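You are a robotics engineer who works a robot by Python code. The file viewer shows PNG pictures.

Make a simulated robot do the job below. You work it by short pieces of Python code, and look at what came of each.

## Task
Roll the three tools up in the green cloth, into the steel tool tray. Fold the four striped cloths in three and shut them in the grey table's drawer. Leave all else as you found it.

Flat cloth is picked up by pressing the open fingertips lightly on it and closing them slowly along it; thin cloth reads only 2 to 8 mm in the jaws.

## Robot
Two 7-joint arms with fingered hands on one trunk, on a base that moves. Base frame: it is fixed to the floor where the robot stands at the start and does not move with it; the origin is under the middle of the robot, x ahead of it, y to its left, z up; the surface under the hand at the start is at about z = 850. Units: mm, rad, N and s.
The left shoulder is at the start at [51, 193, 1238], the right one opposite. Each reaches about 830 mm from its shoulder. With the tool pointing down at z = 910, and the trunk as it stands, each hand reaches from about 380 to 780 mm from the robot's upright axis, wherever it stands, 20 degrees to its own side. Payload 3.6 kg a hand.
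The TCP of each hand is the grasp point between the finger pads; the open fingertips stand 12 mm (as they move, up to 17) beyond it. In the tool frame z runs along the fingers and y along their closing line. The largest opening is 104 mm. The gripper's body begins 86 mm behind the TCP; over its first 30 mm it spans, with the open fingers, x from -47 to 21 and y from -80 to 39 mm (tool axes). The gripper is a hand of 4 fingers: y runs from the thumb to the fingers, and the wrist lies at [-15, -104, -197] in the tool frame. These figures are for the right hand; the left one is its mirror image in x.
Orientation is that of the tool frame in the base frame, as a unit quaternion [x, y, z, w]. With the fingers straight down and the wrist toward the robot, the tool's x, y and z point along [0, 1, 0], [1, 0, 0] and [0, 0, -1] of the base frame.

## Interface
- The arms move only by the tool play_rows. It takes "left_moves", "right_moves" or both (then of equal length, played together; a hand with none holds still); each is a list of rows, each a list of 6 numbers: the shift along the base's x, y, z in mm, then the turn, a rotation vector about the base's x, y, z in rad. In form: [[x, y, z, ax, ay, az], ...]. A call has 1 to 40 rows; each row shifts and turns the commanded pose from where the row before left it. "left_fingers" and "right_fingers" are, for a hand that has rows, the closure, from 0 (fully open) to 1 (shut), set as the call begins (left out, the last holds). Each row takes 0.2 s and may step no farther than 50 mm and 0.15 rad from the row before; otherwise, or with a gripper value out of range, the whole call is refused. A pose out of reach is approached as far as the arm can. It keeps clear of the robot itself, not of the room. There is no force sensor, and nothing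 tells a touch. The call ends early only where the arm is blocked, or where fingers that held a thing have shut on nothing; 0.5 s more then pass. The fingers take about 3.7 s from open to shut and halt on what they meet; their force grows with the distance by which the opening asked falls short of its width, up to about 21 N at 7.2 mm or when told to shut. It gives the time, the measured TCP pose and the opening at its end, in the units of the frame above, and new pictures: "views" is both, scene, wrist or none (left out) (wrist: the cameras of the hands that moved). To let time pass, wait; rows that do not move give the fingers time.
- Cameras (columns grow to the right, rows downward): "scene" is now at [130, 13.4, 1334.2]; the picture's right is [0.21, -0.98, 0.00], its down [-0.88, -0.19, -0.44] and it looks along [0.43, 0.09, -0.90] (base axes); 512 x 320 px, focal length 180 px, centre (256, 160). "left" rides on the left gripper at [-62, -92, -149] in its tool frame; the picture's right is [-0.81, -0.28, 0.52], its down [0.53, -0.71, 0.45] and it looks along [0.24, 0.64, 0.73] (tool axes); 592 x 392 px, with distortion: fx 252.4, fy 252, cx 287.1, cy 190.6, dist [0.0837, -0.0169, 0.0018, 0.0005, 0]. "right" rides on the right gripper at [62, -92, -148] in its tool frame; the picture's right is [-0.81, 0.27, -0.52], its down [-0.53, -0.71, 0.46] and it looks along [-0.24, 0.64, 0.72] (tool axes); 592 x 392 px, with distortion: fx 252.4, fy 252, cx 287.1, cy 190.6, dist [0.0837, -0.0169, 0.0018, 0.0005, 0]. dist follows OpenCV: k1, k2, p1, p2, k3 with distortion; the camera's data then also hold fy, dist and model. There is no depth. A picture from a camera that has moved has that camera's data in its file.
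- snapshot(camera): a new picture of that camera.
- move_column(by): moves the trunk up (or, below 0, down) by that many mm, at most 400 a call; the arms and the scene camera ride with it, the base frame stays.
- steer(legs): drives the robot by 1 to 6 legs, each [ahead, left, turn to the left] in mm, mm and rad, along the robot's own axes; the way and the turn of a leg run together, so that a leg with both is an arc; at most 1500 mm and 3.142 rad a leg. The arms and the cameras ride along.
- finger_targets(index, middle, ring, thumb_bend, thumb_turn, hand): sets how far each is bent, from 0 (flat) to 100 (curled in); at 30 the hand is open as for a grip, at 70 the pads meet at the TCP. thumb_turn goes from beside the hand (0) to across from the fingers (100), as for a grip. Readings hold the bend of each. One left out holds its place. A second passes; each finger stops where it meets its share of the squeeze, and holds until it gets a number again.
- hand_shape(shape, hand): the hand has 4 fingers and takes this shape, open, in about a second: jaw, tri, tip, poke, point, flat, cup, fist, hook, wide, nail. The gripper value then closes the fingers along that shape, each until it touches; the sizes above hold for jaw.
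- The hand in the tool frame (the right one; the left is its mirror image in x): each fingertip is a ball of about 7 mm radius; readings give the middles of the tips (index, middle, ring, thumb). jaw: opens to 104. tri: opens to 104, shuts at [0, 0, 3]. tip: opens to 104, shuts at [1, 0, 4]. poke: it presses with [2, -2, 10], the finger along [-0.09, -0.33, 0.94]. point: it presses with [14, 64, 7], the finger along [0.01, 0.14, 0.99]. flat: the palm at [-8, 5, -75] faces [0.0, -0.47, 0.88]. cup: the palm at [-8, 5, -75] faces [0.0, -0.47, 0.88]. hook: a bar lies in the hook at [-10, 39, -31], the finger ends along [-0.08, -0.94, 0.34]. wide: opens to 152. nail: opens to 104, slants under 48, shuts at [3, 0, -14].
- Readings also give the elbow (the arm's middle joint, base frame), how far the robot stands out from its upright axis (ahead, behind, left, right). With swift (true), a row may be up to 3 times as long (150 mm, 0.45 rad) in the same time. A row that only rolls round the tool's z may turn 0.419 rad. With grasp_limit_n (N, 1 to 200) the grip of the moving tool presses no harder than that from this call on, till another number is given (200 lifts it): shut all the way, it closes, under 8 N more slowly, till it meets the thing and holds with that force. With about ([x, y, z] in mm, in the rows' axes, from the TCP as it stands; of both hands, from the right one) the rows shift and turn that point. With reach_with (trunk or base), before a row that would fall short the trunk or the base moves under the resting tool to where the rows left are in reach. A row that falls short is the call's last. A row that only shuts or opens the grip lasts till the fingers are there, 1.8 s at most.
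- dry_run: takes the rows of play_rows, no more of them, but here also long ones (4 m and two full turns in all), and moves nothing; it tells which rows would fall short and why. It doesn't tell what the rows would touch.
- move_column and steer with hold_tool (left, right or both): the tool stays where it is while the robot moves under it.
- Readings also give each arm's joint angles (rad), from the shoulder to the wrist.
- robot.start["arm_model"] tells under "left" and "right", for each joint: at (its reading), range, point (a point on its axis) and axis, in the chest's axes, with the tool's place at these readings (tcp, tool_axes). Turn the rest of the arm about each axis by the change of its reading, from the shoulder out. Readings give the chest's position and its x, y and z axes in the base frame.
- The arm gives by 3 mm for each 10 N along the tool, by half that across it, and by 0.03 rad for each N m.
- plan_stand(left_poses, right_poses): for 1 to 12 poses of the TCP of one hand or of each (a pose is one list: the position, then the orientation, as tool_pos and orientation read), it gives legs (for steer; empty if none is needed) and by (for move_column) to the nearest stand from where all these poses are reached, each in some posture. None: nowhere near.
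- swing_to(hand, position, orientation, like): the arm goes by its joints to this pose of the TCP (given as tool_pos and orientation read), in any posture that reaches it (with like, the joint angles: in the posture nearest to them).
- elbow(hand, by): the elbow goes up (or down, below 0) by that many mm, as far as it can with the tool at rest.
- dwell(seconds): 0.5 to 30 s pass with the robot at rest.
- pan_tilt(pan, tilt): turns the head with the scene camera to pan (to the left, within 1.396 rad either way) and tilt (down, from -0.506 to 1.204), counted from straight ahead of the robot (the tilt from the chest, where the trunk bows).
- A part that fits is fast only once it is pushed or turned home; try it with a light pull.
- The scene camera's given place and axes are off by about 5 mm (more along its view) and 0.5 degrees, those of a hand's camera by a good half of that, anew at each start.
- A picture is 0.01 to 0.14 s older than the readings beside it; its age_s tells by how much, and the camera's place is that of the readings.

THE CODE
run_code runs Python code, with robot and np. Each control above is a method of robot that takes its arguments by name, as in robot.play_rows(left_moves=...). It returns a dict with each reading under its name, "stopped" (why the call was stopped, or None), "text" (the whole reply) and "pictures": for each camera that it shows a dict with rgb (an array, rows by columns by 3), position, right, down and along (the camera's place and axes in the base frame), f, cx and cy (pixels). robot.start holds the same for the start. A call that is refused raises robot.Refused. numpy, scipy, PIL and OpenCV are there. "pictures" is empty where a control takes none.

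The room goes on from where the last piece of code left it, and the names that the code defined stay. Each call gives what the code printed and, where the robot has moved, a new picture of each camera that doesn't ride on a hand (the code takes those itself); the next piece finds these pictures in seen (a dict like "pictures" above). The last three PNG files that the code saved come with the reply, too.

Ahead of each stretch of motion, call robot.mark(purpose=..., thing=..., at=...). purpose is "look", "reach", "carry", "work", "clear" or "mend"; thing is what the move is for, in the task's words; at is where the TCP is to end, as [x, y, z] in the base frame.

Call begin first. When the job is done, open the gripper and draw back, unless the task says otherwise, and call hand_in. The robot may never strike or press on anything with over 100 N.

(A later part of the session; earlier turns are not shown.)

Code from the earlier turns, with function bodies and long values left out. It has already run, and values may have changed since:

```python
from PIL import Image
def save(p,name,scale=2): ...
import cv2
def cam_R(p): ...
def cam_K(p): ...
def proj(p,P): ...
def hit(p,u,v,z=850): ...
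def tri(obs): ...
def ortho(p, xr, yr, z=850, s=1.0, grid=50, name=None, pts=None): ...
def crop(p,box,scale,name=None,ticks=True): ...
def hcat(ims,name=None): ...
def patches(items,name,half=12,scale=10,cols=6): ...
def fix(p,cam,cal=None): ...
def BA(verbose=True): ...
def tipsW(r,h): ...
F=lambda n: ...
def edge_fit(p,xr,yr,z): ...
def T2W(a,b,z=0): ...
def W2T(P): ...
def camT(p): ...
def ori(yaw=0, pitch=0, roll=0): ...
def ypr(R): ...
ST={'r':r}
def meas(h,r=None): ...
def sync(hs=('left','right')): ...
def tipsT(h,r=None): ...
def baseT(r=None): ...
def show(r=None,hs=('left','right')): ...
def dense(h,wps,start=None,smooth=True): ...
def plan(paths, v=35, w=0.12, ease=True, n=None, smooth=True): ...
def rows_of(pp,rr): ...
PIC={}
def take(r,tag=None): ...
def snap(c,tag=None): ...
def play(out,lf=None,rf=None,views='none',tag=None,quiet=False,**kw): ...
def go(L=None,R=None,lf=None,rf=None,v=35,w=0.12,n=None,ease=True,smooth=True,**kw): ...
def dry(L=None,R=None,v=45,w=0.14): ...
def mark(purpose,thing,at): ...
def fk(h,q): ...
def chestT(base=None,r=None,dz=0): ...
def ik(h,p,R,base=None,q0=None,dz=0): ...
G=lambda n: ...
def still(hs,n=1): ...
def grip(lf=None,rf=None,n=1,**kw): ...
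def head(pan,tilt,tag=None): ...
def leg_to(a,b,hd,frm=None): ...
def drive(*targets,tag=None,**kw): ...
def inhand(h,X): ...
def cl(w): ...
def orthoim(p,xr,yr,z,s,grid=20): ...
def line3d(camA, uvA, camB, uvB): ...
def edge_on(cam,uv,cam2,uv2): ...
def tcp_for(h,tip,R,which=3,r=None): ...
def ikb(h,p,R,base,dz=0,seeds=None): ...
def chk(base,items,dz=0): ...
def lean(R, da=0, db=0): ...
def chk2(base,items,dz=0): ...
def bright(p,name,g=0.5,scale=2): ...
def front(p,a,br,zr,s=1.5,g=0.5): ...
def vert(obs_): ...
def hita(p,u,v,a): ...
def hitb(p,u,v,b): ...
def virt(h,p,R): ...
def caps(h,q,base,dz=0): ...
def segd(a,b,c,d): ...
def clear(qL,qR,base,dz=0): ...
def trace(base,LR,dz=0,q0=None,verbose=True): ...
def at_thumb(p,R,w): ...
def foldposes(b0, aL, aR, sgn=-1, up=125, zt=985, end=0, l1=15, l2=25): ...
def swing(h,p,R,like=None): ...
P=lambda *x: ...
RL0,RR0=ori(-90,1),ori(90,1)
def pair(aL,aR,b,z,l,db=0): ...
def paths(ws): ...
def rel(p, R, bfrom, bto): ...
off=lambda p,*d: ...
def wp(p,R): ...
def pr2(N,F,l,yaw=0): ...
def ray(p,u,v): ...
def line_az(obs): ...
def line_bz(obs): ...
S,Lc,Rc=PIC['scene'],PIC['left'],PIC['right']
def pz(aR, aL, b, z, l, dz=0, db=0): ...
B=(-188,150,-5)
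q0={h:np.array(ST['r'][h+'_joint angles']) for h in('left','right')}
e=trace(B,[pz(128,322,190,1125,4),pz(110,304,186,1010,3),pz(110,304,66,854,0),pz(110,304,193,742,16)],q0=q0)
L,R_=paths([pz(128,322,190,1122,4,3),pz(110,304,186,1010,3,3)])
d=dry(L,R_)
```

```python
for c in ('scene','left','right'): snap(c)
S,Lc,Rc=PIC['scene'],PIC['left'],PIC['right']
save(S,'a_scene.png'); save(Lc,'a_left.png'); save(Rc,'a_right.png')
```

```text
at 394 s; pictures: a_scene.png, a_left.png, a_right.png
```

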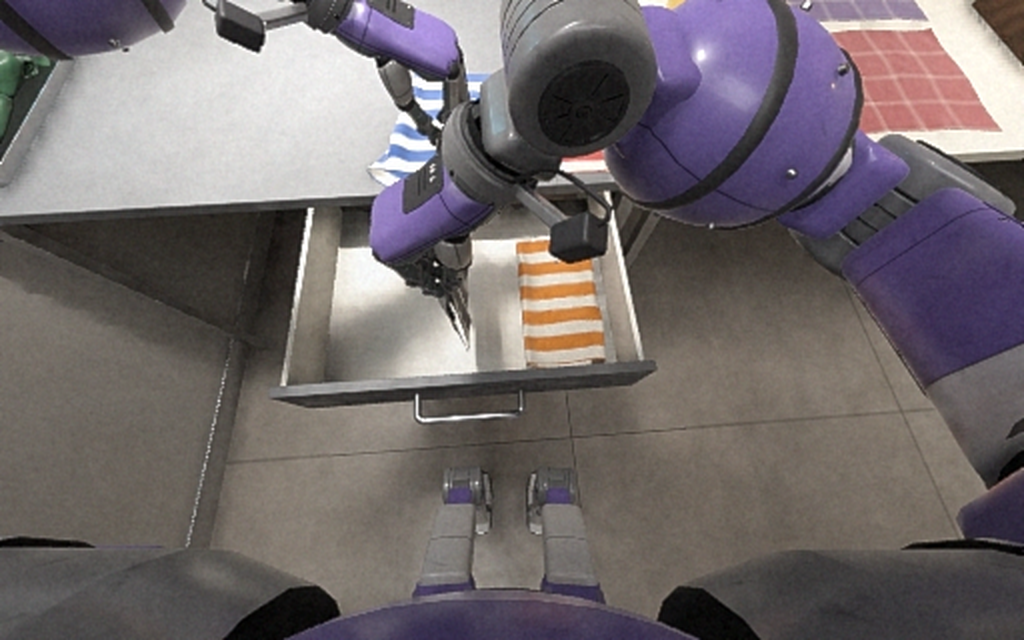

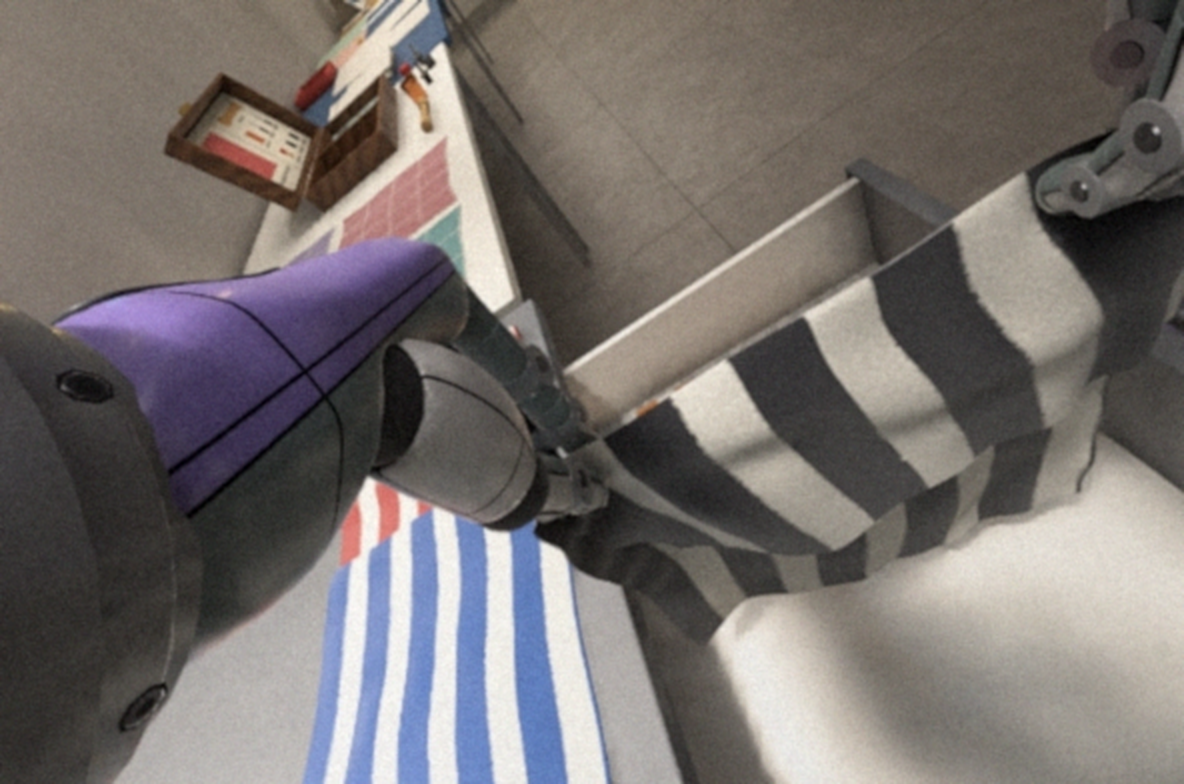

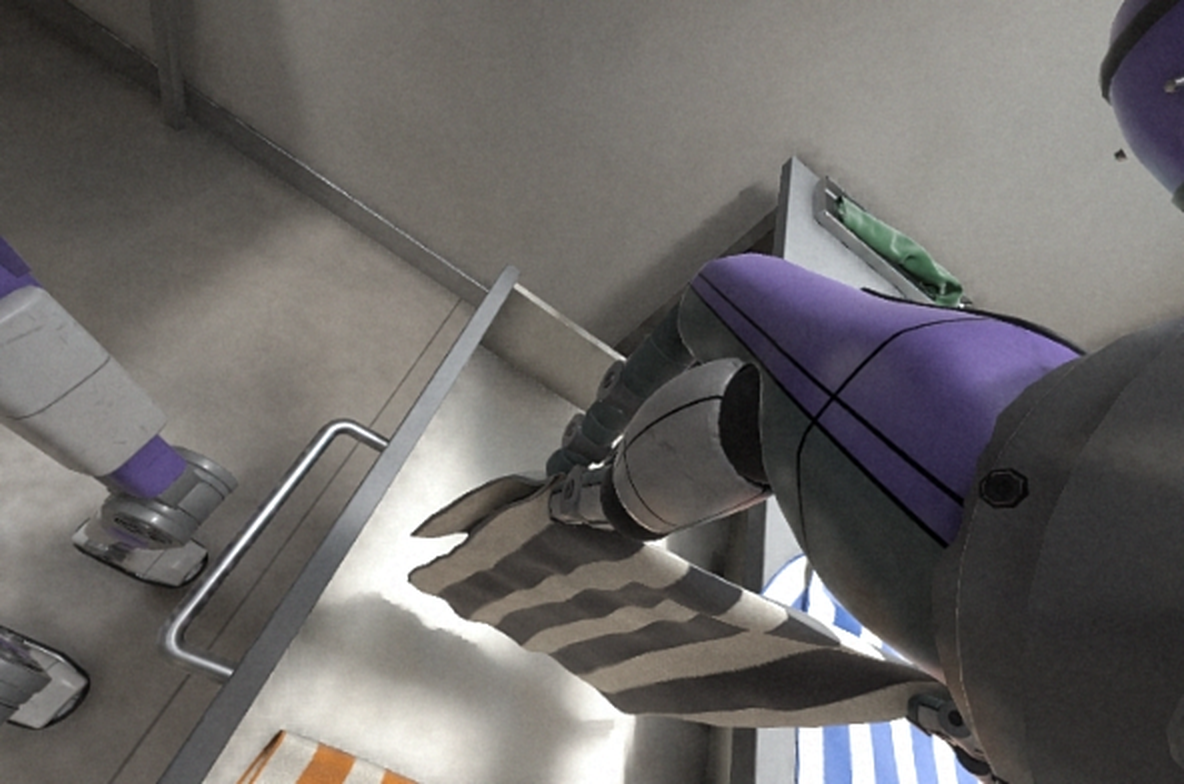

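```python
mark('work','black striped cloth',(110,192,742))
ws=[pz(110,304,184,985,2,3),pz(110,304,174,968,2,3),pz(110,304,66,860,0,6)]
L,R_=paths(ws)
ws2=[pz(110,304,75,858,1,5),pz(110,304,90,847,3,4),pz(110,304,135,802,8,2),pz(110,304,177,760,14),pz(110,304,192,742,16)]
L2,R2=paths(ws2)
d=dry(L+L2,R_+R2); assert 'every row is in reach' in d['text']
go(L,R_,v=20,views='both')
save(PIC['scene'],'a_scene.png'); save(PIC['left'],'a_left.png'); save(PIC['right'],'a_right.png')
```

```text
every row is in reach
left fingertips at the last pose, as now bent (base frame): [[317.0, 146.0, 739.0], [335.0, 146.0, 739.0], [354.0, 148.0, 742.0], [326.0, 158.0, 736.0]]
right fingertips at the last pose, as now bent (base frame): [[129.0, 179.0, 737.0], [146.0, 174.0, 737.0], [160.0, 172.0, 741.0], [133.0, 168.0, 740.0]]
t 396.5 stopped None base [-184.2  143.3   -4.5] chest z 1244.3 out [560.0, 260.0, 360.0, 490.0]
  left [303.5  65.4 866.1] [-90.1   0.9  -0.1] err [-0.5 -0.6  0.1] w 0.0 elb [ 176.  405. 1160.] q [ 1.7   0.4  -1.78  1.4   1.83 -0.68 -0.71] tipz [860.9 861.  865.  861.2]
  right [109.9  64.9 859.8] [89.9  1.  -0. ] err [-0.1 -1.1 -0.2] w 0.0 elb [ -25. -291. 1072.] q [ 1.02  0.9  -1.19  2.19  1.25 -0.99 -0.56] tipz [856.5 854.  859.  856.1]
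at 397 s; pictures: scene, a_scene.png, a_left.png, a_right.png
```

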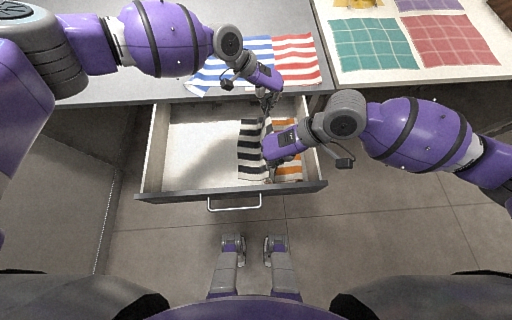

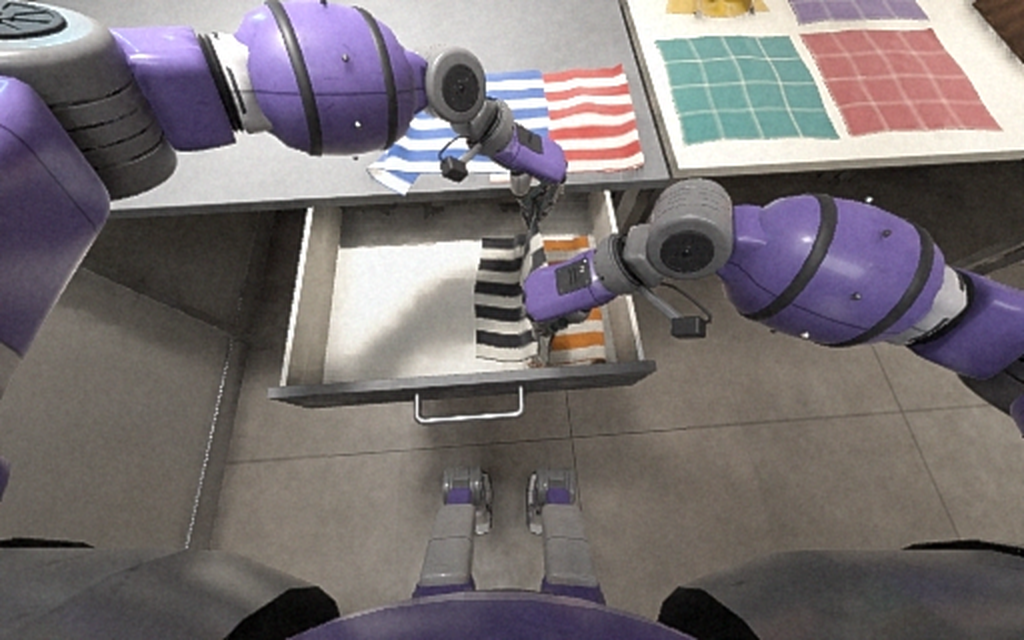

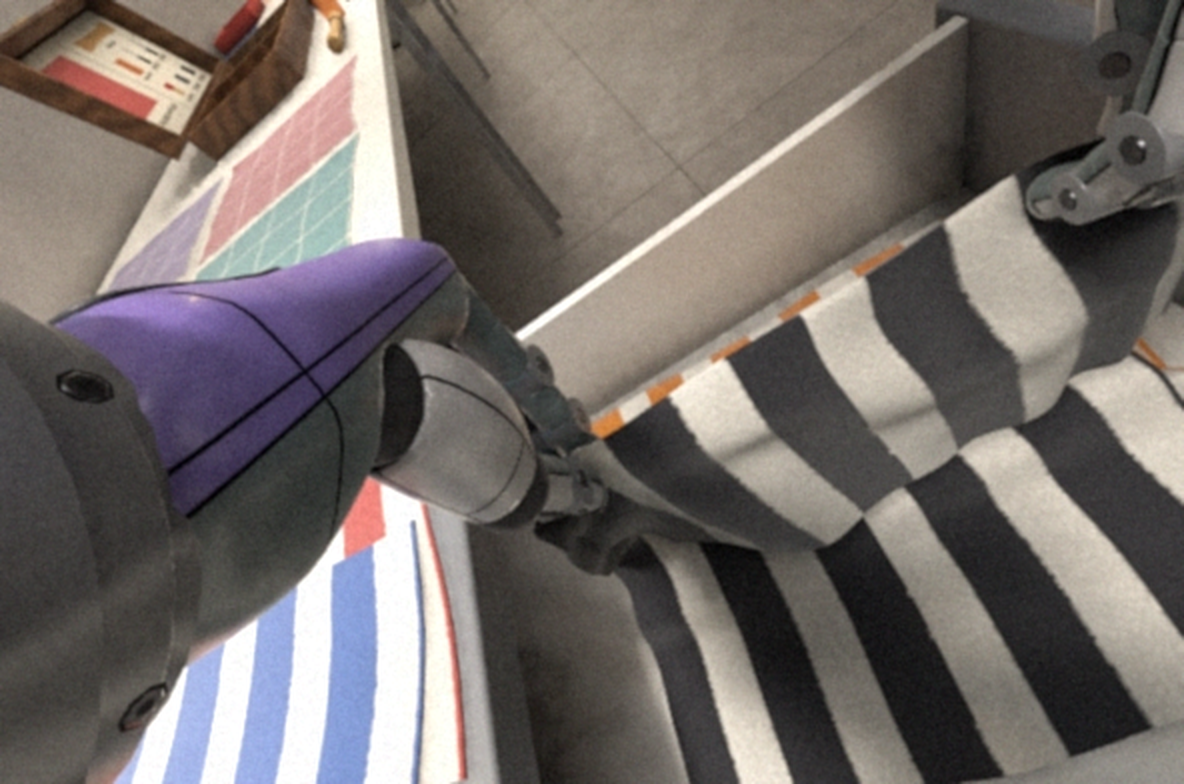

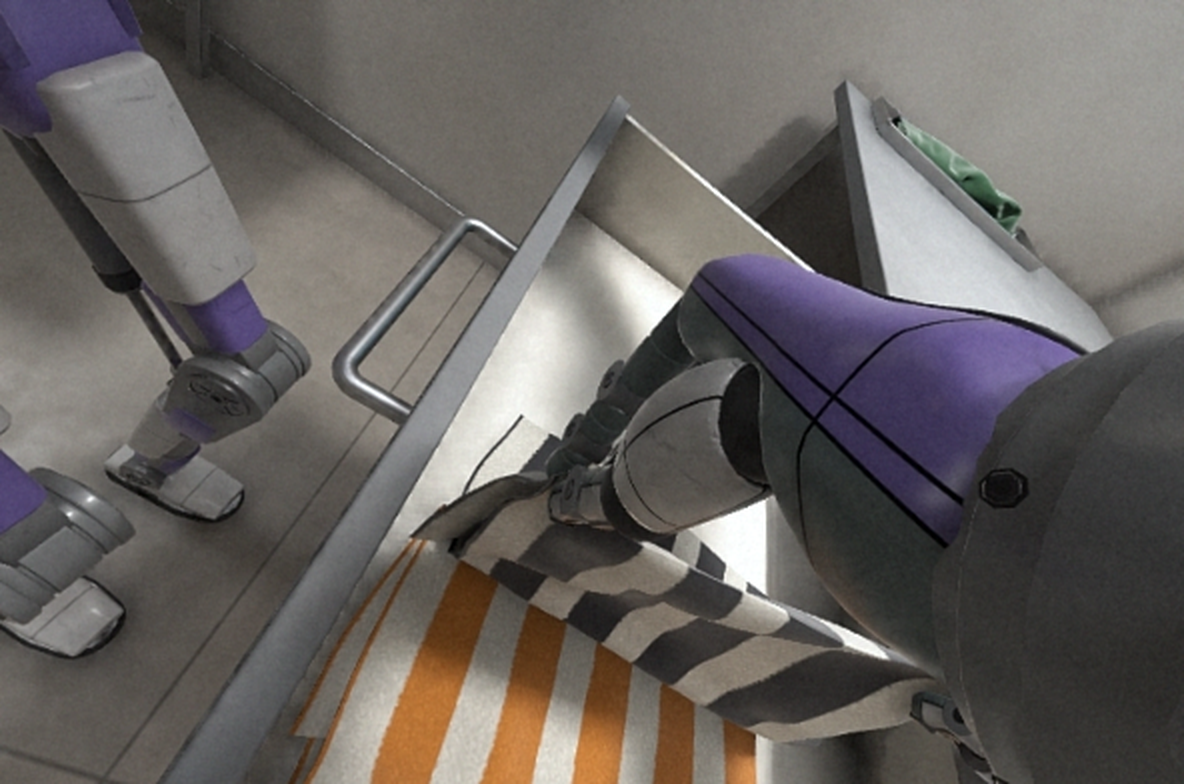

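```python
print(hit(PIC['right'],260,208,722).round(0),hit(PIC['scene'],241,119,722).round(0))
go(L2,R2,v=18)
mark('clear','black striped cloth',(115,205,890))
grip(cl(24),cl(24),n=1,quiet=True)
L=[(P(303,196,765),lean(RL0,0,15)),(P(300,215,885),lean(RL0,0,4))]
R_=[(P(110,196,765),lean(RR0,0,15)),(P(112,200,885),lean(RR0,0,4))]
go(L,R_,lf=cl(46),rf=cl(46),v=28,views='both')
hcat([orthoim(PIC[c],(50,380),(-10,260),728,1.6,20) for c in ['scene','left','right']],'o1.png');
save(PIC['left'],'a_left.png'); save(PIC['right'],'a_right.png')
```

```text
[113. 175. 722.] [354. 154. 722.]
t 400.6 stopped None base [-184.2  143.3   -4.5] chest z 1244.0 out [530.0, 260.0, 410.0, 320.0]
  left [303.8 192.1 742.3] [-90.1  16.6  -0.1] err [-0.2  0.1  0.3] w 0.0 elb [  97.  460. 1050.] q [ 1.18  0.57 -1.34  1.03  2.24 -0.85 -1.7 ] tipz [738.6 738.3 741.2 735.4]
  right [109.  191.5 742.4] [ 89.9 -14.9  -0. ] err [-1.  -0.5  0.4] w 0.0 elb [  29. -130.  989.] q [ 0.99  0.3  -1.42  1.73  0.76 -1.18 -0.3 ] tipz [738.2 736.6 741.6 740.7]
t 403.9 stopped None base [-184.2  143.3   -4.5] chest z 1245.1 out [540.0, 260.0, 470.0, 360.0]
  left [300.5 215.3 884.8] [-89.9   4.8  -0. ] err [ 0.5  0.3 -0.2] w 45.9 elb [ 113.  526. 1156.] q [ 1.58  0.84 -1.58  1.58  1.96 -0.82 -1.04] tipz [883.5 882.8 887.2 878.9]
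  right [111.7 199.3 885.5] [90.  -3.1  0. ] err [-0.3 -0.7  0.5] w 45.9 elb [  51. -166. 1023.] q [ 1.1   0.4  -1.25  2.1   0.98 -1.28 -0.19] tipz [880.3 879.6 883.3 884.1]
at 404 s; pictures: scene, o1.png, a_left.png, a_right.png
```

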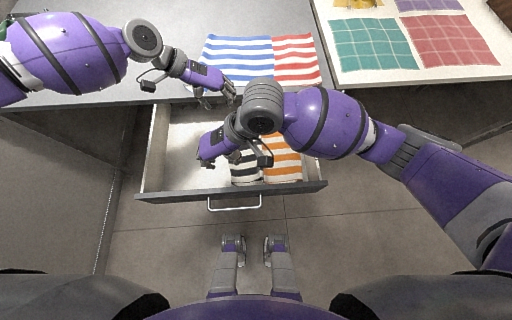

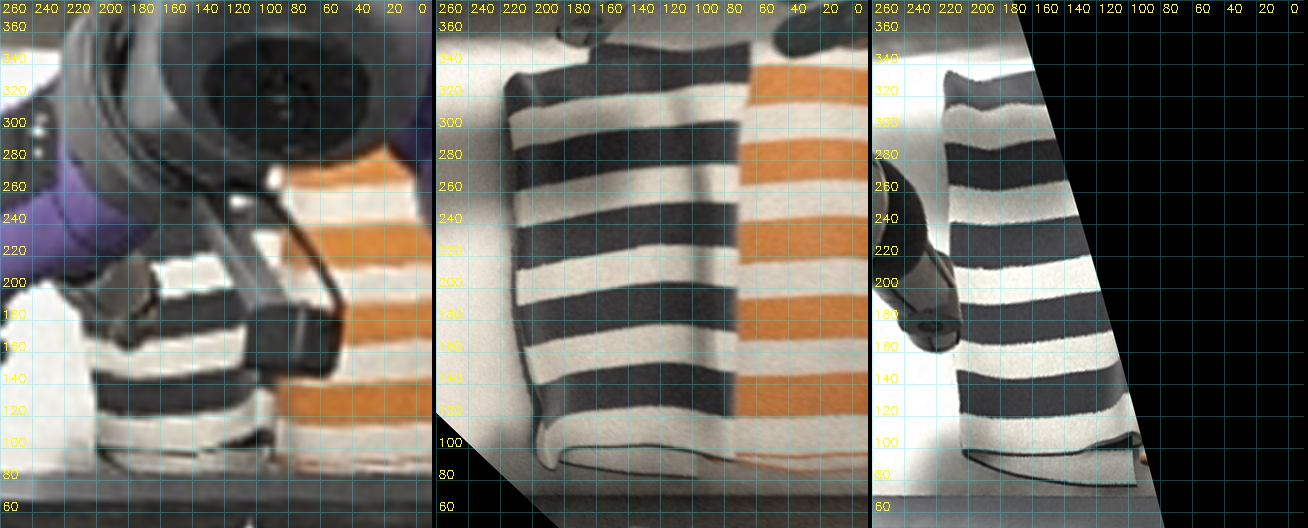

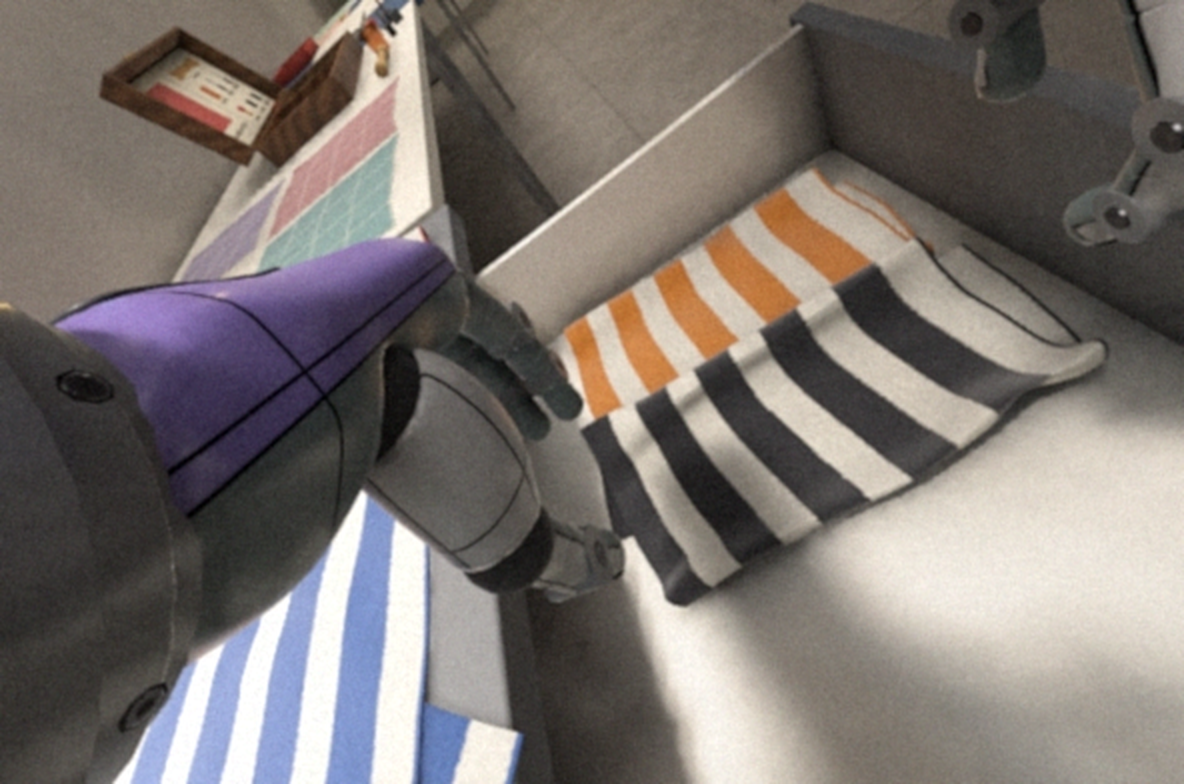

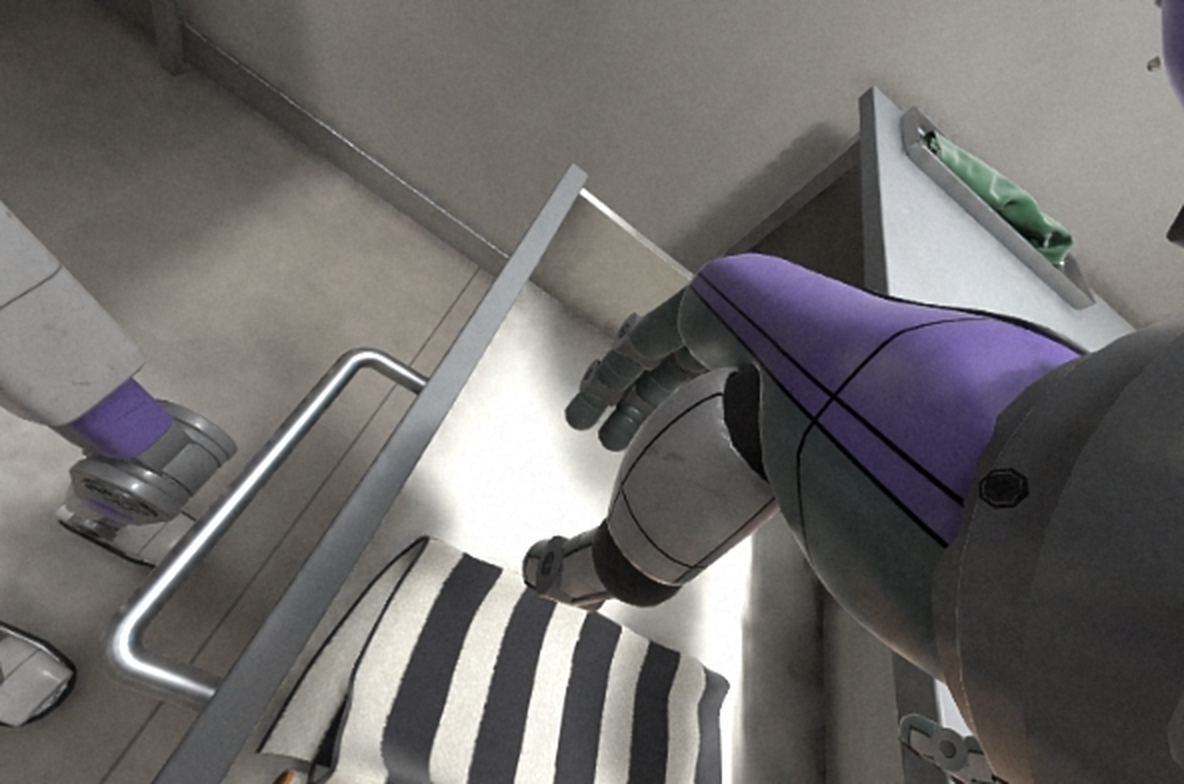

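```python
for c in ('scene','left','right'): snap(c)
S,Lc,Rc=PIC['scene'],PIC['left'],PIC['right']
crop(Rc,(110,255,260,392),6,'c1.png');crop(Lc,(430,100,570,215),7,'c2.png');crop(Lc,(275,190,400,315),7,'c3.png')
```

```text
at 404 s; pictures: c1.png, c2.png, c3.png
```

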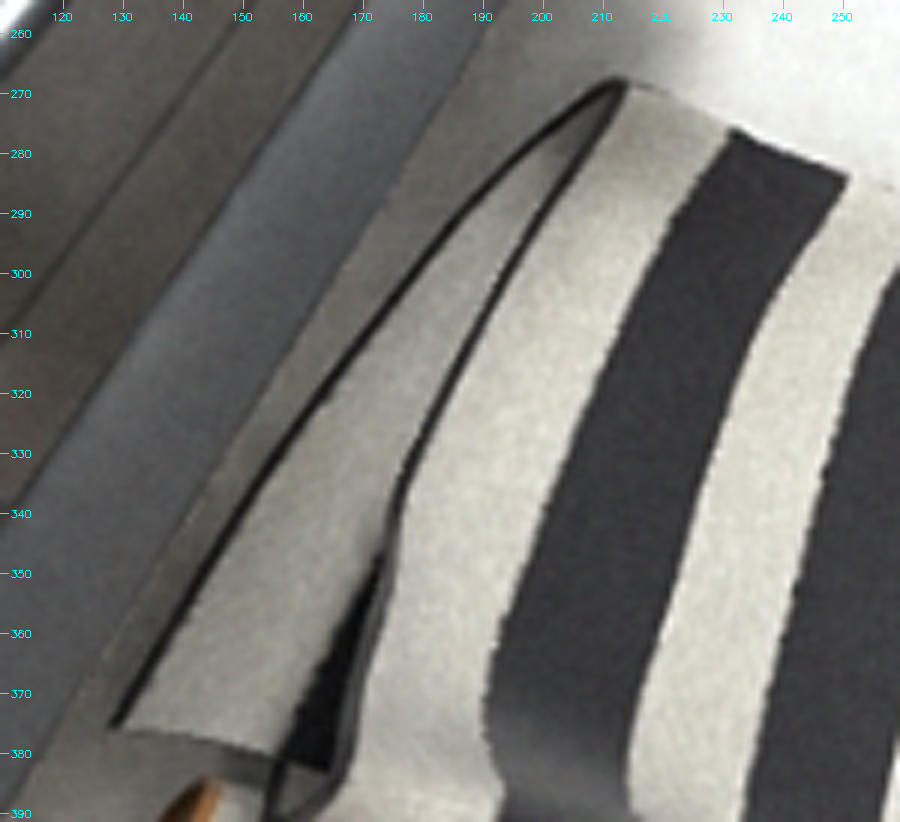

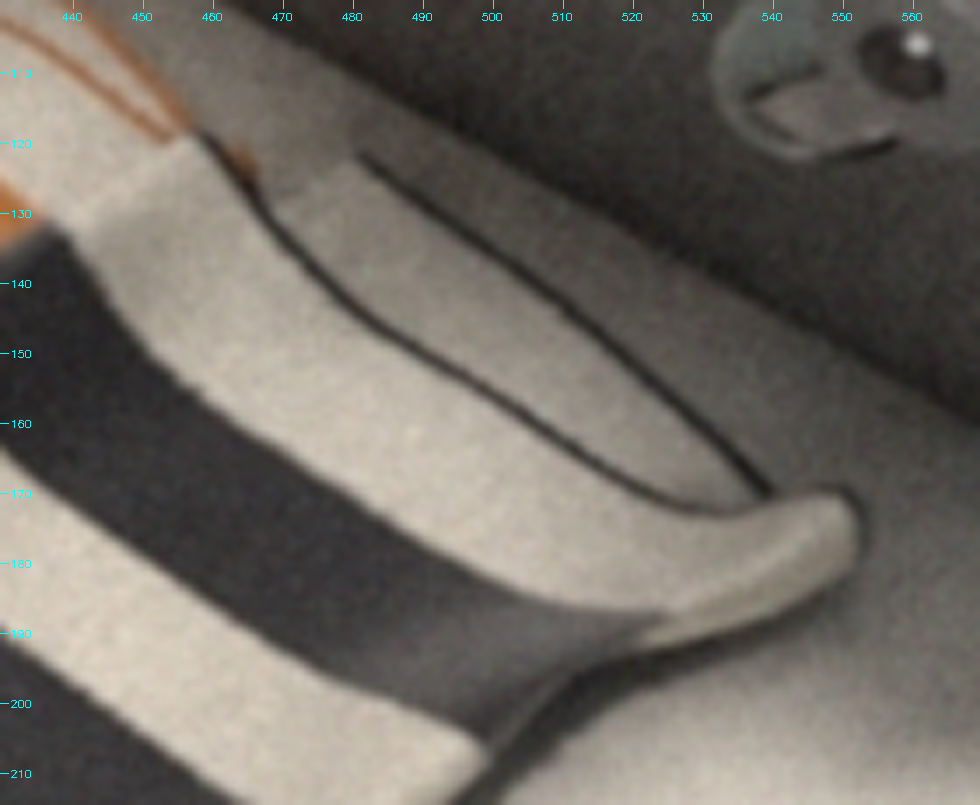

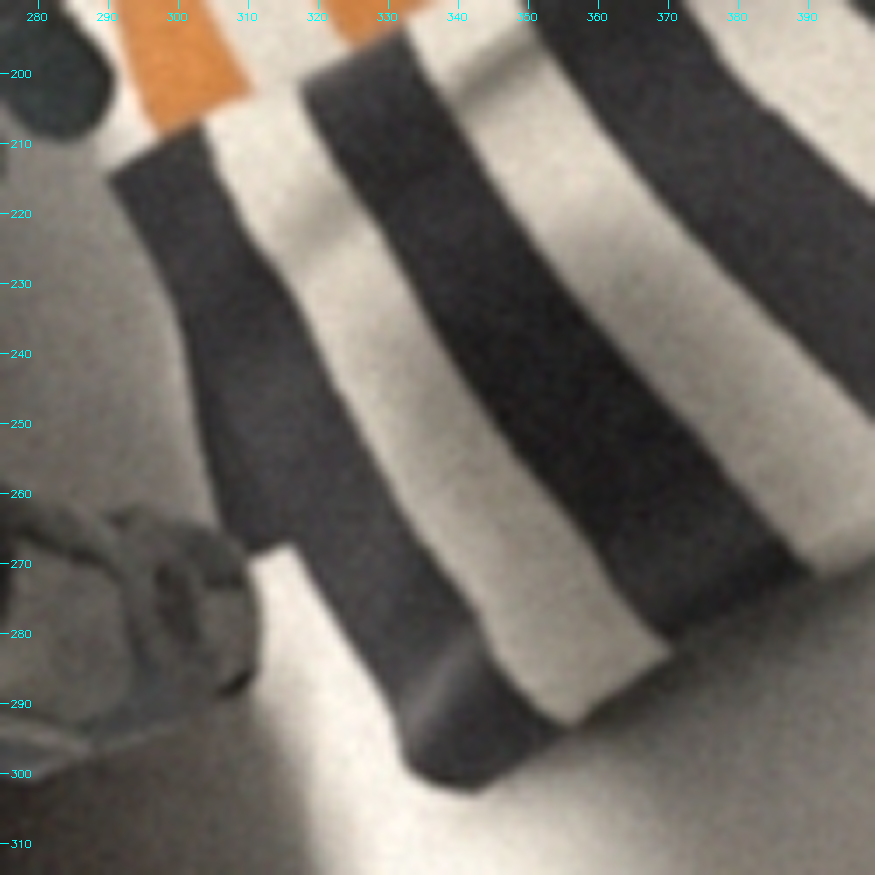

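```python
for n,l,r in [('single tip',(481,122),(128,375)),('crest',(549,170),(212,268)),('fold1',(459,119),(157,391))]:
    q=tri([(Lc,*l),(Rc,*r)]);print(n,q[0].round(0),np.round(q[1],1))
print('flap far corner',hit(Lc,308,269,722).round(0),'fold1 far',[hit(Lc,290,215,z).round(0) for z in(730,745)],'crest far',[hit(Lc,342,302,z).round(0) for z in(722,735)])
```

```text
single tip [ 77.  94. 722.] [1.2 1.4]
crest [ 95. 196. 746.] [3.1 1.7]
fold1 [101.  93. 748.] [0.3 0.4]
flap far corner [355. 158. 722.] fold1 far [array([352.,  66., 730.]), array([347.,  80., 745.])] crest far [array([327., 214., 722.]), array([323., 219., 735.])]
at 404 s; pictures: none, as the robot has not moved
```

```python
B=(0,125,-12);B0=baseT()
Lt=rel(P(603,146,925),RL0,B,B0);Rt=rel(P(418,154,925),RR0,B,B0)
print(Lt[0],Rt[0])
L=[(P(330,222,922),ori(-87,2)),Lt];R_=[(P(140,208,922),ori(93,0)),Rt]
d=dry(L,R_); assert 'every row is in reach' in d['text']
mark('reach','blue striped cloth',(418,154,861))
go(L,R_,v=35,quiet=True)
drive(B)
snap('left');snap('right')
hcat([orthoim(PIC[c],(350,680),(0,350),853,1.3,20) for c in ['scene','left','right']],'o1.png');
```

```text
[410.852 243.108 925.   ] [226.4   226.793 925.   ]
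every row is in reach
left fingertips at the last pose, as now bent (base frame): [[433.0, 158.0, 922.0], [450.0, 159.0, 922.0], [466.0, 158.0, 926.0], [438.0, 220.0, 922.0]]
right fingertips at the last pose, as now bent (base frame): [[247.0, 226.0, 922.0], [264.0, 227.0, 922.0], [280.0, 227.0, 925.0], [253.0, 165.0, 921.0]]
t 407.6 stopped None base [ -0.6 126.1 -11.7] chest z 1244.6 out [640.0, 260.0, 420.0, 310.0]
  left [602.9 147.3 925.5] [-89.9   0.7   0. ] err [0. 0. 0.] w 45.9 elb [ 379.  407. 1177.] q [ 1.71  0.63 -1.55  1.09  2.05 -1.02 -1.12] tipz [922.  921.4 925.7 921.9]
  right [417.  154.3 925.5] [90.2  1.  -0.2] err [0. 0. 0.] w 45.9 elb [ 252. -172. 1063.] q [ 1.3   0.23 -1.12  1.63  1.32 -1.28 -0.62] tipz [922.4 921.9 925.6 921.8]
at 408 s; pictures: scene, o1.png
```

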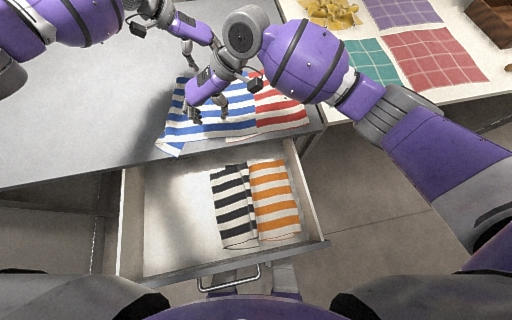

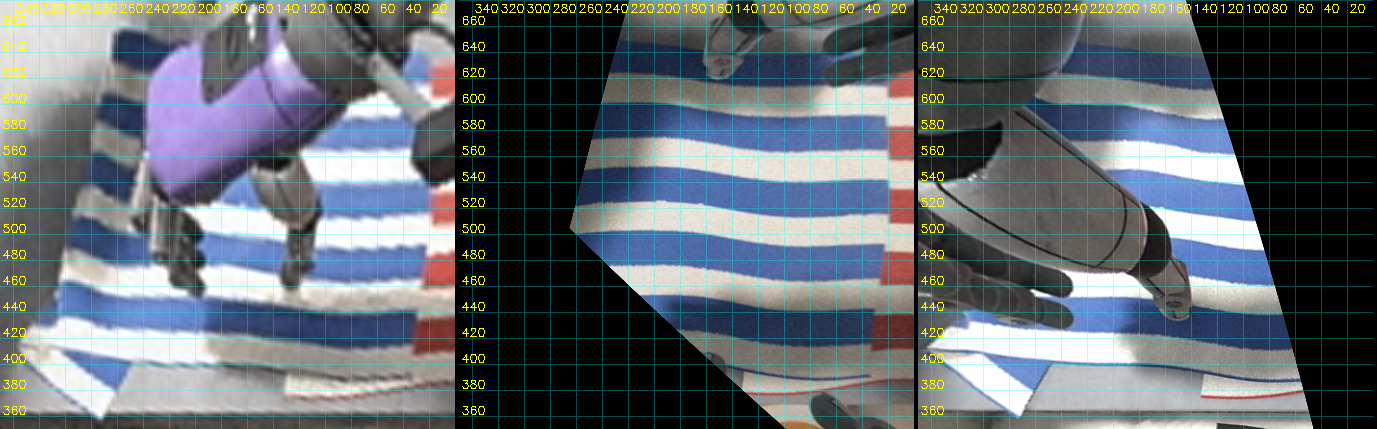

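```python
RL,RR=lean(ori(-93,1),0,1.6),lean(ori(87,1),0,2.2)
go([(P(600,140,882),RL),(P(600,140,860.8),RL)],[(P(413,150,882),RR),(P(413,150,860.8),RR)],lf=cl(45),rf=cl(45),v=20)
```

```text
t 409.1 stopped None base [ -0.4 126.  -11.7] chest z 1244.9 out [630.0, 260.0, 390.0, 310.0]
  left [600.9 139.8 864. ] [-92.9   2.4   0.1] err [ 0.9 -0.2  3.2] w 46.2 elb [ 377.  380. 1139.] q [ 1.57  0.54 -1.48  0.91  2.08 -1.02 -1.32] tipz [861.4 860.8 865.1 859.6]
  right [413.  150.2 863.3] [86.9 -1.   0. ] err [-0.   0.2  2.5] w 45.5 elb [ 235. -169. 1040.] q [ 1.21  0.24 -1.18  1.58  1.21 -1.19 -0.62] tipz [859.2 858.9 862.2 860.8]
at 409 s; pictures: scene
```

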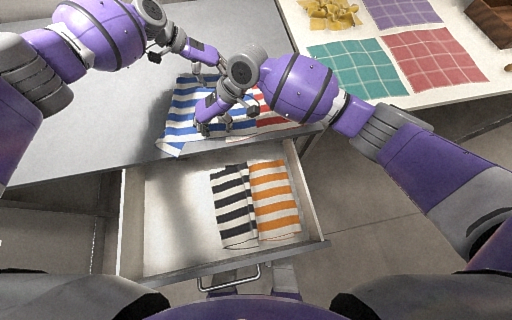

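```python
mark('reach','blue striped cloth',(413,150,861))
r=grip(1,1,n=1)
show()
```

```text
t 411.7 stopped None base [ -0.3 126.1 -11.7] chest z 1244.7 out [630.0, 260.0, 390.0, 310.0]
  left [601.5 139.9 864.7] [-92.9   2.5   0.1] err [ 1.5 -0.1  3.9] w 0.0 elb [ 376.  381. 1139.] q [ 1.58  0.54 -1.48  0.91  2.08 -1.02 -1.32] tipz [860.5 861.6 864.9 860.1]
  right [413.5 152.1 864.9] [86.9 -0.9 -0.1] err [0.5 2.1 4.1] w 0.0 elb [ 236. -169. 1040.] q [ 1.22  0.24 -1.18  1.58  1.21 -1.19 -0.62] tipz [860.2 861.  864.  862.3]
t 411.7 stopped None base [ -0.3 126.1 -11.7] chest z 1244.7 out [630.0, 260.0, 390.0, 310.0]
  left [601.5 139.9 864.7] [-92.9   2.5   0.1] err [ 1.5 -0.1  3.9] w 0.0 elb [ 376.  381. 1139.] q [ 1.58  0.54 -1.48  0.91  2.08 -1.02 -1.32] tipz [860.5 861.6 864.9 860.1]
  right [413.5 152.1 864.9] [86.9 -0.9 -0.1] err [0.5 2.1 4.1] w 0.0 elb [ 236. -169. 1040.] q [ 1.22  0.24 -1.18  1.58  1.21 -1.19 -0.62] tipz [860.2 861.  864.  862.3]
at 412 s; pictures: scene
```

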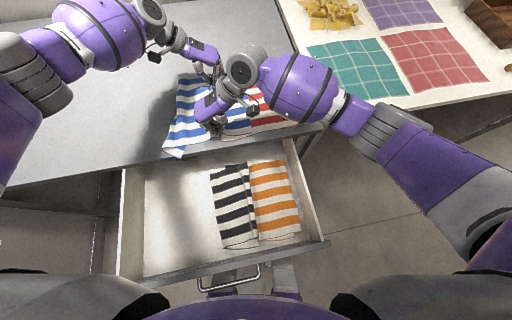

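```python
mark('carry','blue striped cloth',(413,150,945))
L,R=paths([pz(413,600,150,900,0,db=-8),pz(413,600,150,945,0,db=-5)])
r=go(L,R,v=25,views='both')
save(PIC['left'],'l.png',1);save(PIC['right'],'r.png',1);save(PIC['scene'],'s.png')
```

```text
t 413.6 stopped None base [ -0.4 126.  -11.7] chest z 1244.3 out [630.0, 260.0, 420.0, 310.0]
  left [601.  144.5 944.8] [-90.    1.   -0.2] err [ 1.  -0.5 -0.2] w 0.0 elb [ 379.  412. 1185.] q [ 1.74  0.65 -1.54  1.13  2.05 -1.04 -1.08] tipz [940.5 942.2 944.8 940.3]
  right [413.6 149.6 944.9] [90.   1.1  0.1] err [ 0.6 -0.4 -0.1] w 0.0 elb [ 254. -178. 1068.] q [ 1.32  0.25 -1.1   1.68  1.34 -1.32 -0.58] tipz [940.4 941.1 943.8 942.6]
at 414 s; pictures: scene, l.png, r.png, s.png
```

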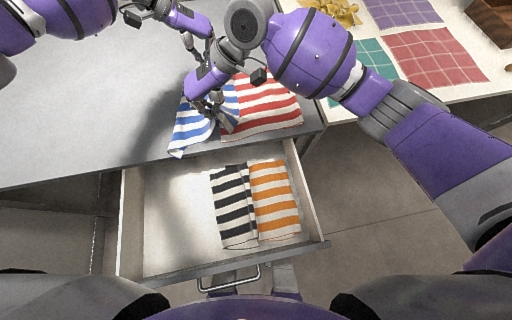

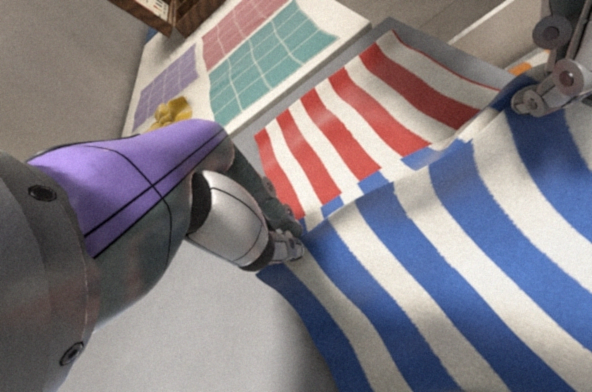

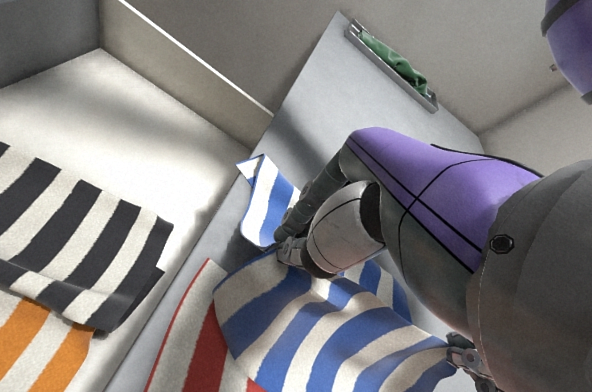

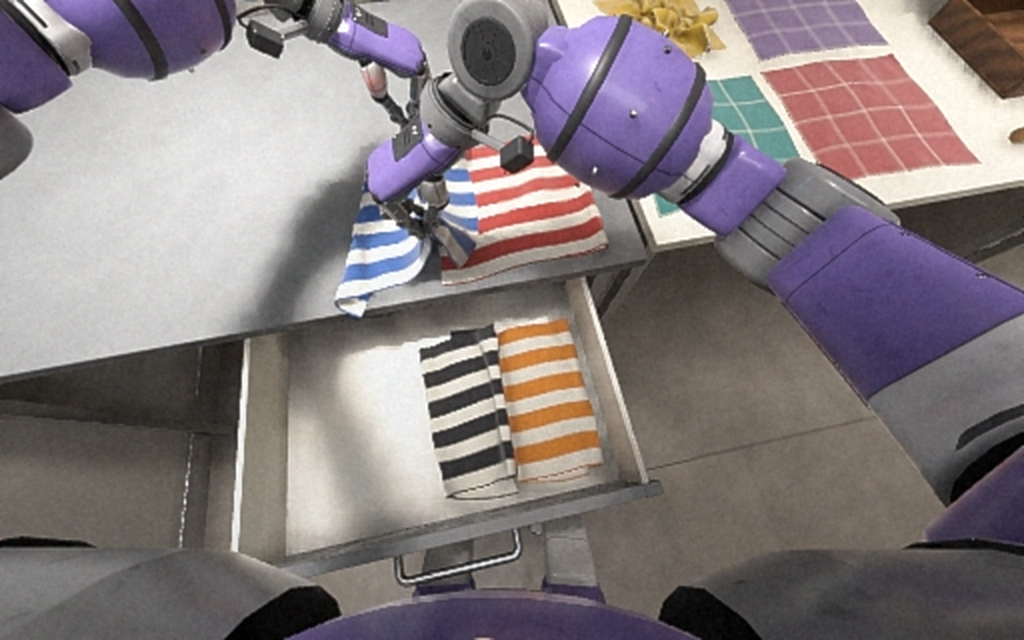

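```python
r=ST['r']
q0={h:np.array(r[h+'_joint angles']) for h in('left','right')}
b0=baseT()
ws=[pz(413,600,150,945,0,db=-5),pz(405,594,170,1020,0),pz(385,575,185,1090,0),pz(345,535,185,1150,0)]
print(trace(b0,ws,q0=q0))
b1=(-186,325,-5)
w2=[(rel(*ws[-1][0],b0,b1),rel(*ws[-1][1],b0,b1))]
print([ (x[0].round(0),ypr(x[1]).round(0)) for x in w2[0]])
w2+=[pz(128,318,280,1125,0),pz(110,300,270,1030,0),pz(110,300,280,985,0),pz(110,300,350,915,0),pz(110,300,428,850,0),pz(110,300,360,790,-8),pz(110,300,300,742,-16)]
print(trace(b1,w2))
```

```text
l e0 q[ 1.5  0.6 -1.   1.1  1.6 -1.3 -1. ] r e0 q[ 1.2  0.2 -1.   1.7  1.2 -1.4 -0.6] hands 95 cam/palm body 186 Rbulb table 132 Lpalm maxb 453
  l e0 q[ 1.4  0.6 -0.7  1.3  1.5 -1.5 -0.9] r e0 q[ 1.3  0.1 -0.9  1.7  1.2 -1.6 -0.5] hands 93 bulb/palm body 167 Rbulb table 161 Rupper maxb 457
  l e0 q[ 1.5  0.6 -0.5  1.4  1.5 -1.8 -0.8] r e0 q[ 1.4 -0.  -0.8  1.8  1.3 -1.7 -0.3] hands 82 bulb/palm body 143 Rcam table 188 Rupper maxb 456
  l e0 q[ 1.5  0.5 -0.4  1.5  1.5 -1.9 -0.6] r e0 q[ 1.5 -0.1 -0.7  1.9  1.4 -1.9 -0.1] hands 87 bulb/palm body 114 Rcam table 215 Rupper maxb 452
0.0017488068887572493
[(array([ 339.,  446., 1150.]), array([-83.,   1.,  -0.])), (array([ 150.,  424., 1150.]), array([97.,  1.,  0.]))]
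  l e0 q[ 1.5  0.5 -0.3  1.5  1.4 -2.  -0.6] r e0 q[ 1.5 -0.1 -0.7  1.9  1.3 -1.9 -0.1] hands 80 bulb/palm body 114 Rcam table 209 Rupper maxb 675
  l e0 q[ 1.5  0.2 -0.5  1.5  1.3 -1.8 -0.5] r e0 q[ 1.3  0.3 -0.5  2.3  1.6 -2.  -0.1] hands 100 cam/palm body 113 Rcam table 171 Rupper maxb 579
  l e0 q[ 1.3  0.2 -0.6  1.6  1.2 -1.7 -0.6] r e0 q[ 1.   0.5 -0.5  2.4  1.4 -1.8 -0.3] hands 100 cam/palm body 103 Rcam table 117 Rupper maxb 594
  l e0 q[ 1.2  0.3 -0.6  1.6  1.2 -1.6 -0.6] r e0 q[ 0.9  0.5 -0.6  2.4  1.3 -1.7 -0.4] hands 100 cam/palm body 109 Rcam table 104 Rupper maxb 609
  l e0 q[ 1.   0.4 -0.5  1.6  1.2 -1.5 -0.8] r e0 q[ 0.8  0.4 -0.9  2.2  1.  -1.5 -0.4] hands 100 cam/palm body 105 Rcam table 78 Rupper maxb 660
  l e0 q[ 0.9  0.5 -0.4  1.5  1.3 -1.5 -1.1] r e0 q[ 0.8  0.2 -1.1  1.9  0.8 -1.3 -0.4] hands 94 bulb/palm body 114 Rbulb table 37 Lpalm maxb 697
  l e0 q[ 0.9  0.4 -0.6  1.4  1.  -1.4 -1. ] r e0 q[ 0.7  0.5 -1.   1.9  1.  -1.1 -0.8] hands 100 cam/palm body 150 Rbulb table -25 Lpalm maxb 642
  l e0 q[ 1.   0.2 -0.8  1.1  0.9 -1.3 -0.9] r e0 q[ 0.5  0.5 -0.7  1.7  1.3 -1.  -1.3] hands 100 cam/palm body 179 Rbulb table -76 Lpalm maxb 575
0.0034776348399494805
at 414 s; pictures: none, as the robot has not moved
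```

```python
def pz2(aR,aL,b,z,l,da=0,dz=0,db=0): return (P(aL,b+db,z+dz),lean(RL0,da,l)),(P(aR,b,z),lean(RR0,da,l))
ws=[pz2(408,597,165,1020,0,-3),pz2(398,588,175,1090,0,-8),pz2(375,565,175,1145,0,-12)]
L,R=paths(ws)
d=dry(L,R)
if 'every row is in reach' in d['text']:
    mark('carry','blue striped cloth',(375,175,1145))
    r=go(L,R,v=30,views='both')
    save(PIC['left'],'l.png',1);save(PIC['right'],'r.png',1);save(PIC['scene'],'s.png')
```

```text
every row is in reach
left fingertips at the last pose, as now bent (base frame): [[577.0, 100.0, 1140.0], [595.0, 97.0, 1144.0], [609.0, 98.0, 1150.0], [584.0, 111.0, 1140.0]]
right fingertips at the last pose, as now bent (base frame): [[391.0, 129.0, 1140.0], [405.0, 127.0, 1143.0], [421.0, 121.0, 1149.0], [396.0, 117.0, 1142.0]]
t 418.9 stopped None base [ -0.4 126.  -11.7] chest z 1245.4 out [580.0, 260.0, 490.0, 290.0]
  left [ 565.5  175.2 1144.2] [-90.    1.1  11.9] err [ 0.5  0.2 -0.8] w 0.0 elb [ 342.  486. 1275.] q [ 2.1   0.92 -1.48  1.6   1.96 -1.15 -0.77] tipz [1138.8 1144.2 1149.8 1139.5]
  right [ 375.8  175.3 1144.8] [ 90.    0.9 -11.9] err [ 0.8  0.3 -0.2] w 0.0 elb [ 304. -162. 1170.] q [ 1.67  0.16 -0.94  1.97  1.4  -1.52 -0.18] tipz [1139.2 1143.1 1149.3 1142.6]
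at 419 s; pictures: scene, l.png, r.png, s.png
```

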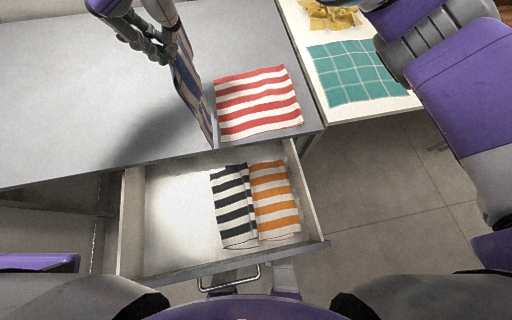

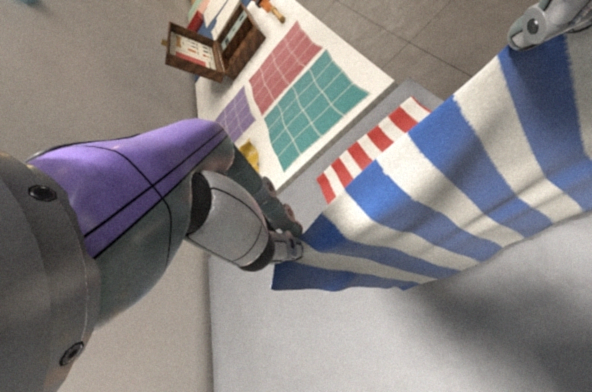

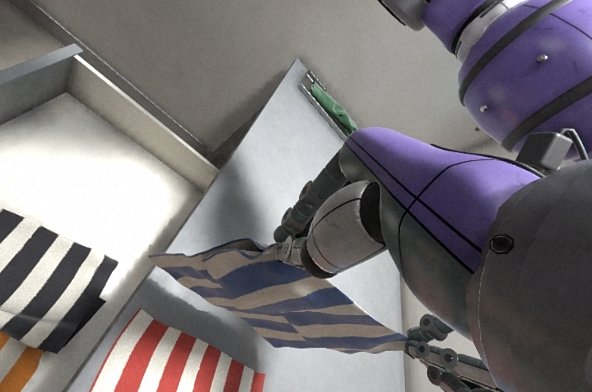

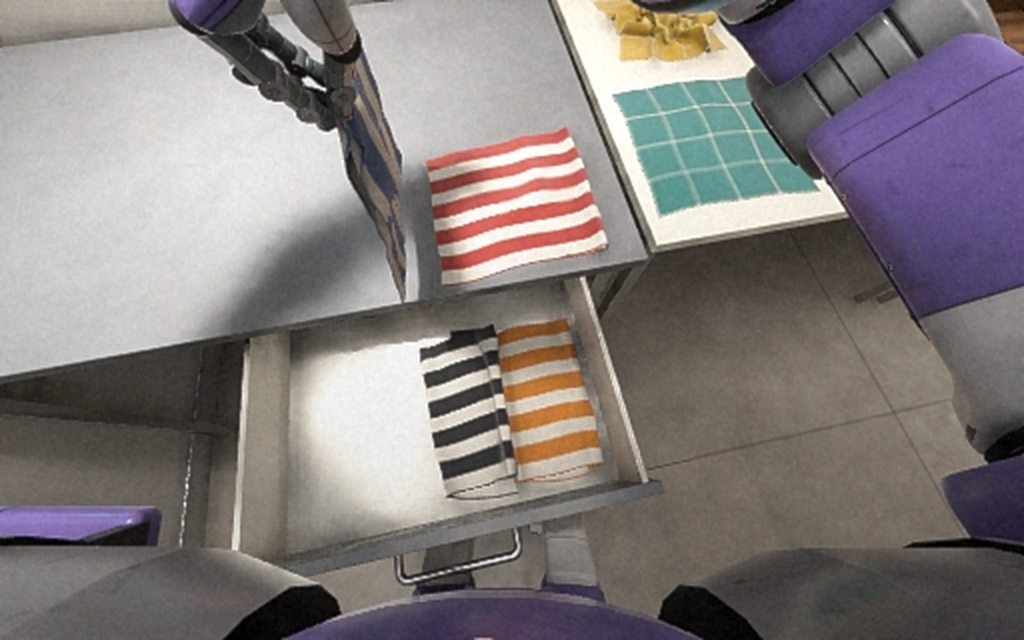

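```python
def ortho_b(p,b,ar,zr,s=2.0):
    W=int((ar[1]-ar[0])*s);H=int((zr[1]-zr[0])*s)
    As=ar[0]+(np.arange(W)+.5)/s; Zs=zr[1]-(np.arange(H)+.5)/s
    Z,A=np.meshgrid(Zs,As,indexing='ij')
    uv=proj(p,np.stack([A.ravel(),np.full(A.size,b),Z.ravel()],1)).astype(np.float32)
    im=cv2.remap(np.asarray(p['rgb']).astype(np.uint8),uv[:,0].reshape(H,W),uv[:,1].reshape(H,W),cv2.INTER_CUBIC)
    im=np.clip(im.astype(float)*1.4,0,255).astype(np.uint8)
    for z in range(int(np.ceil(zr[0]/50))*50,int(zr[1])+1,50):
        r=int((zr[1]-z)*s);cv2.line(im,(0,r),(W,r),(0,255,255),1);cv2.putText(im,str(z),(2,r-2),0,0.4,(255,255,0),1)
    for a in range(int(np.ceil(ar[0]/50))*50,int(ar[1])+1,50):
        c=int((a-ar[0])*s);cv2.line(im,(c,0),(c,10),(0,255,255),1);cv2.putText(im,str(a),(c+2,12),0,0.4,(255,255,0),1)
    return im
Image.fromarray(np.hstack([ortho_b(PIC['right'],174,(320,640),(840,1170)),ortho_b(PIC['left'],178,(320,640),(840,1170))])).save('o.png')
crop(PIC['right'],(130,200,430,392),4,'c.png')
crop(PIC['scene'],(140,0,260,170),6,'c2.png');
```

```text
at 419 s; pictures: o.png, c.png, c2.png
```

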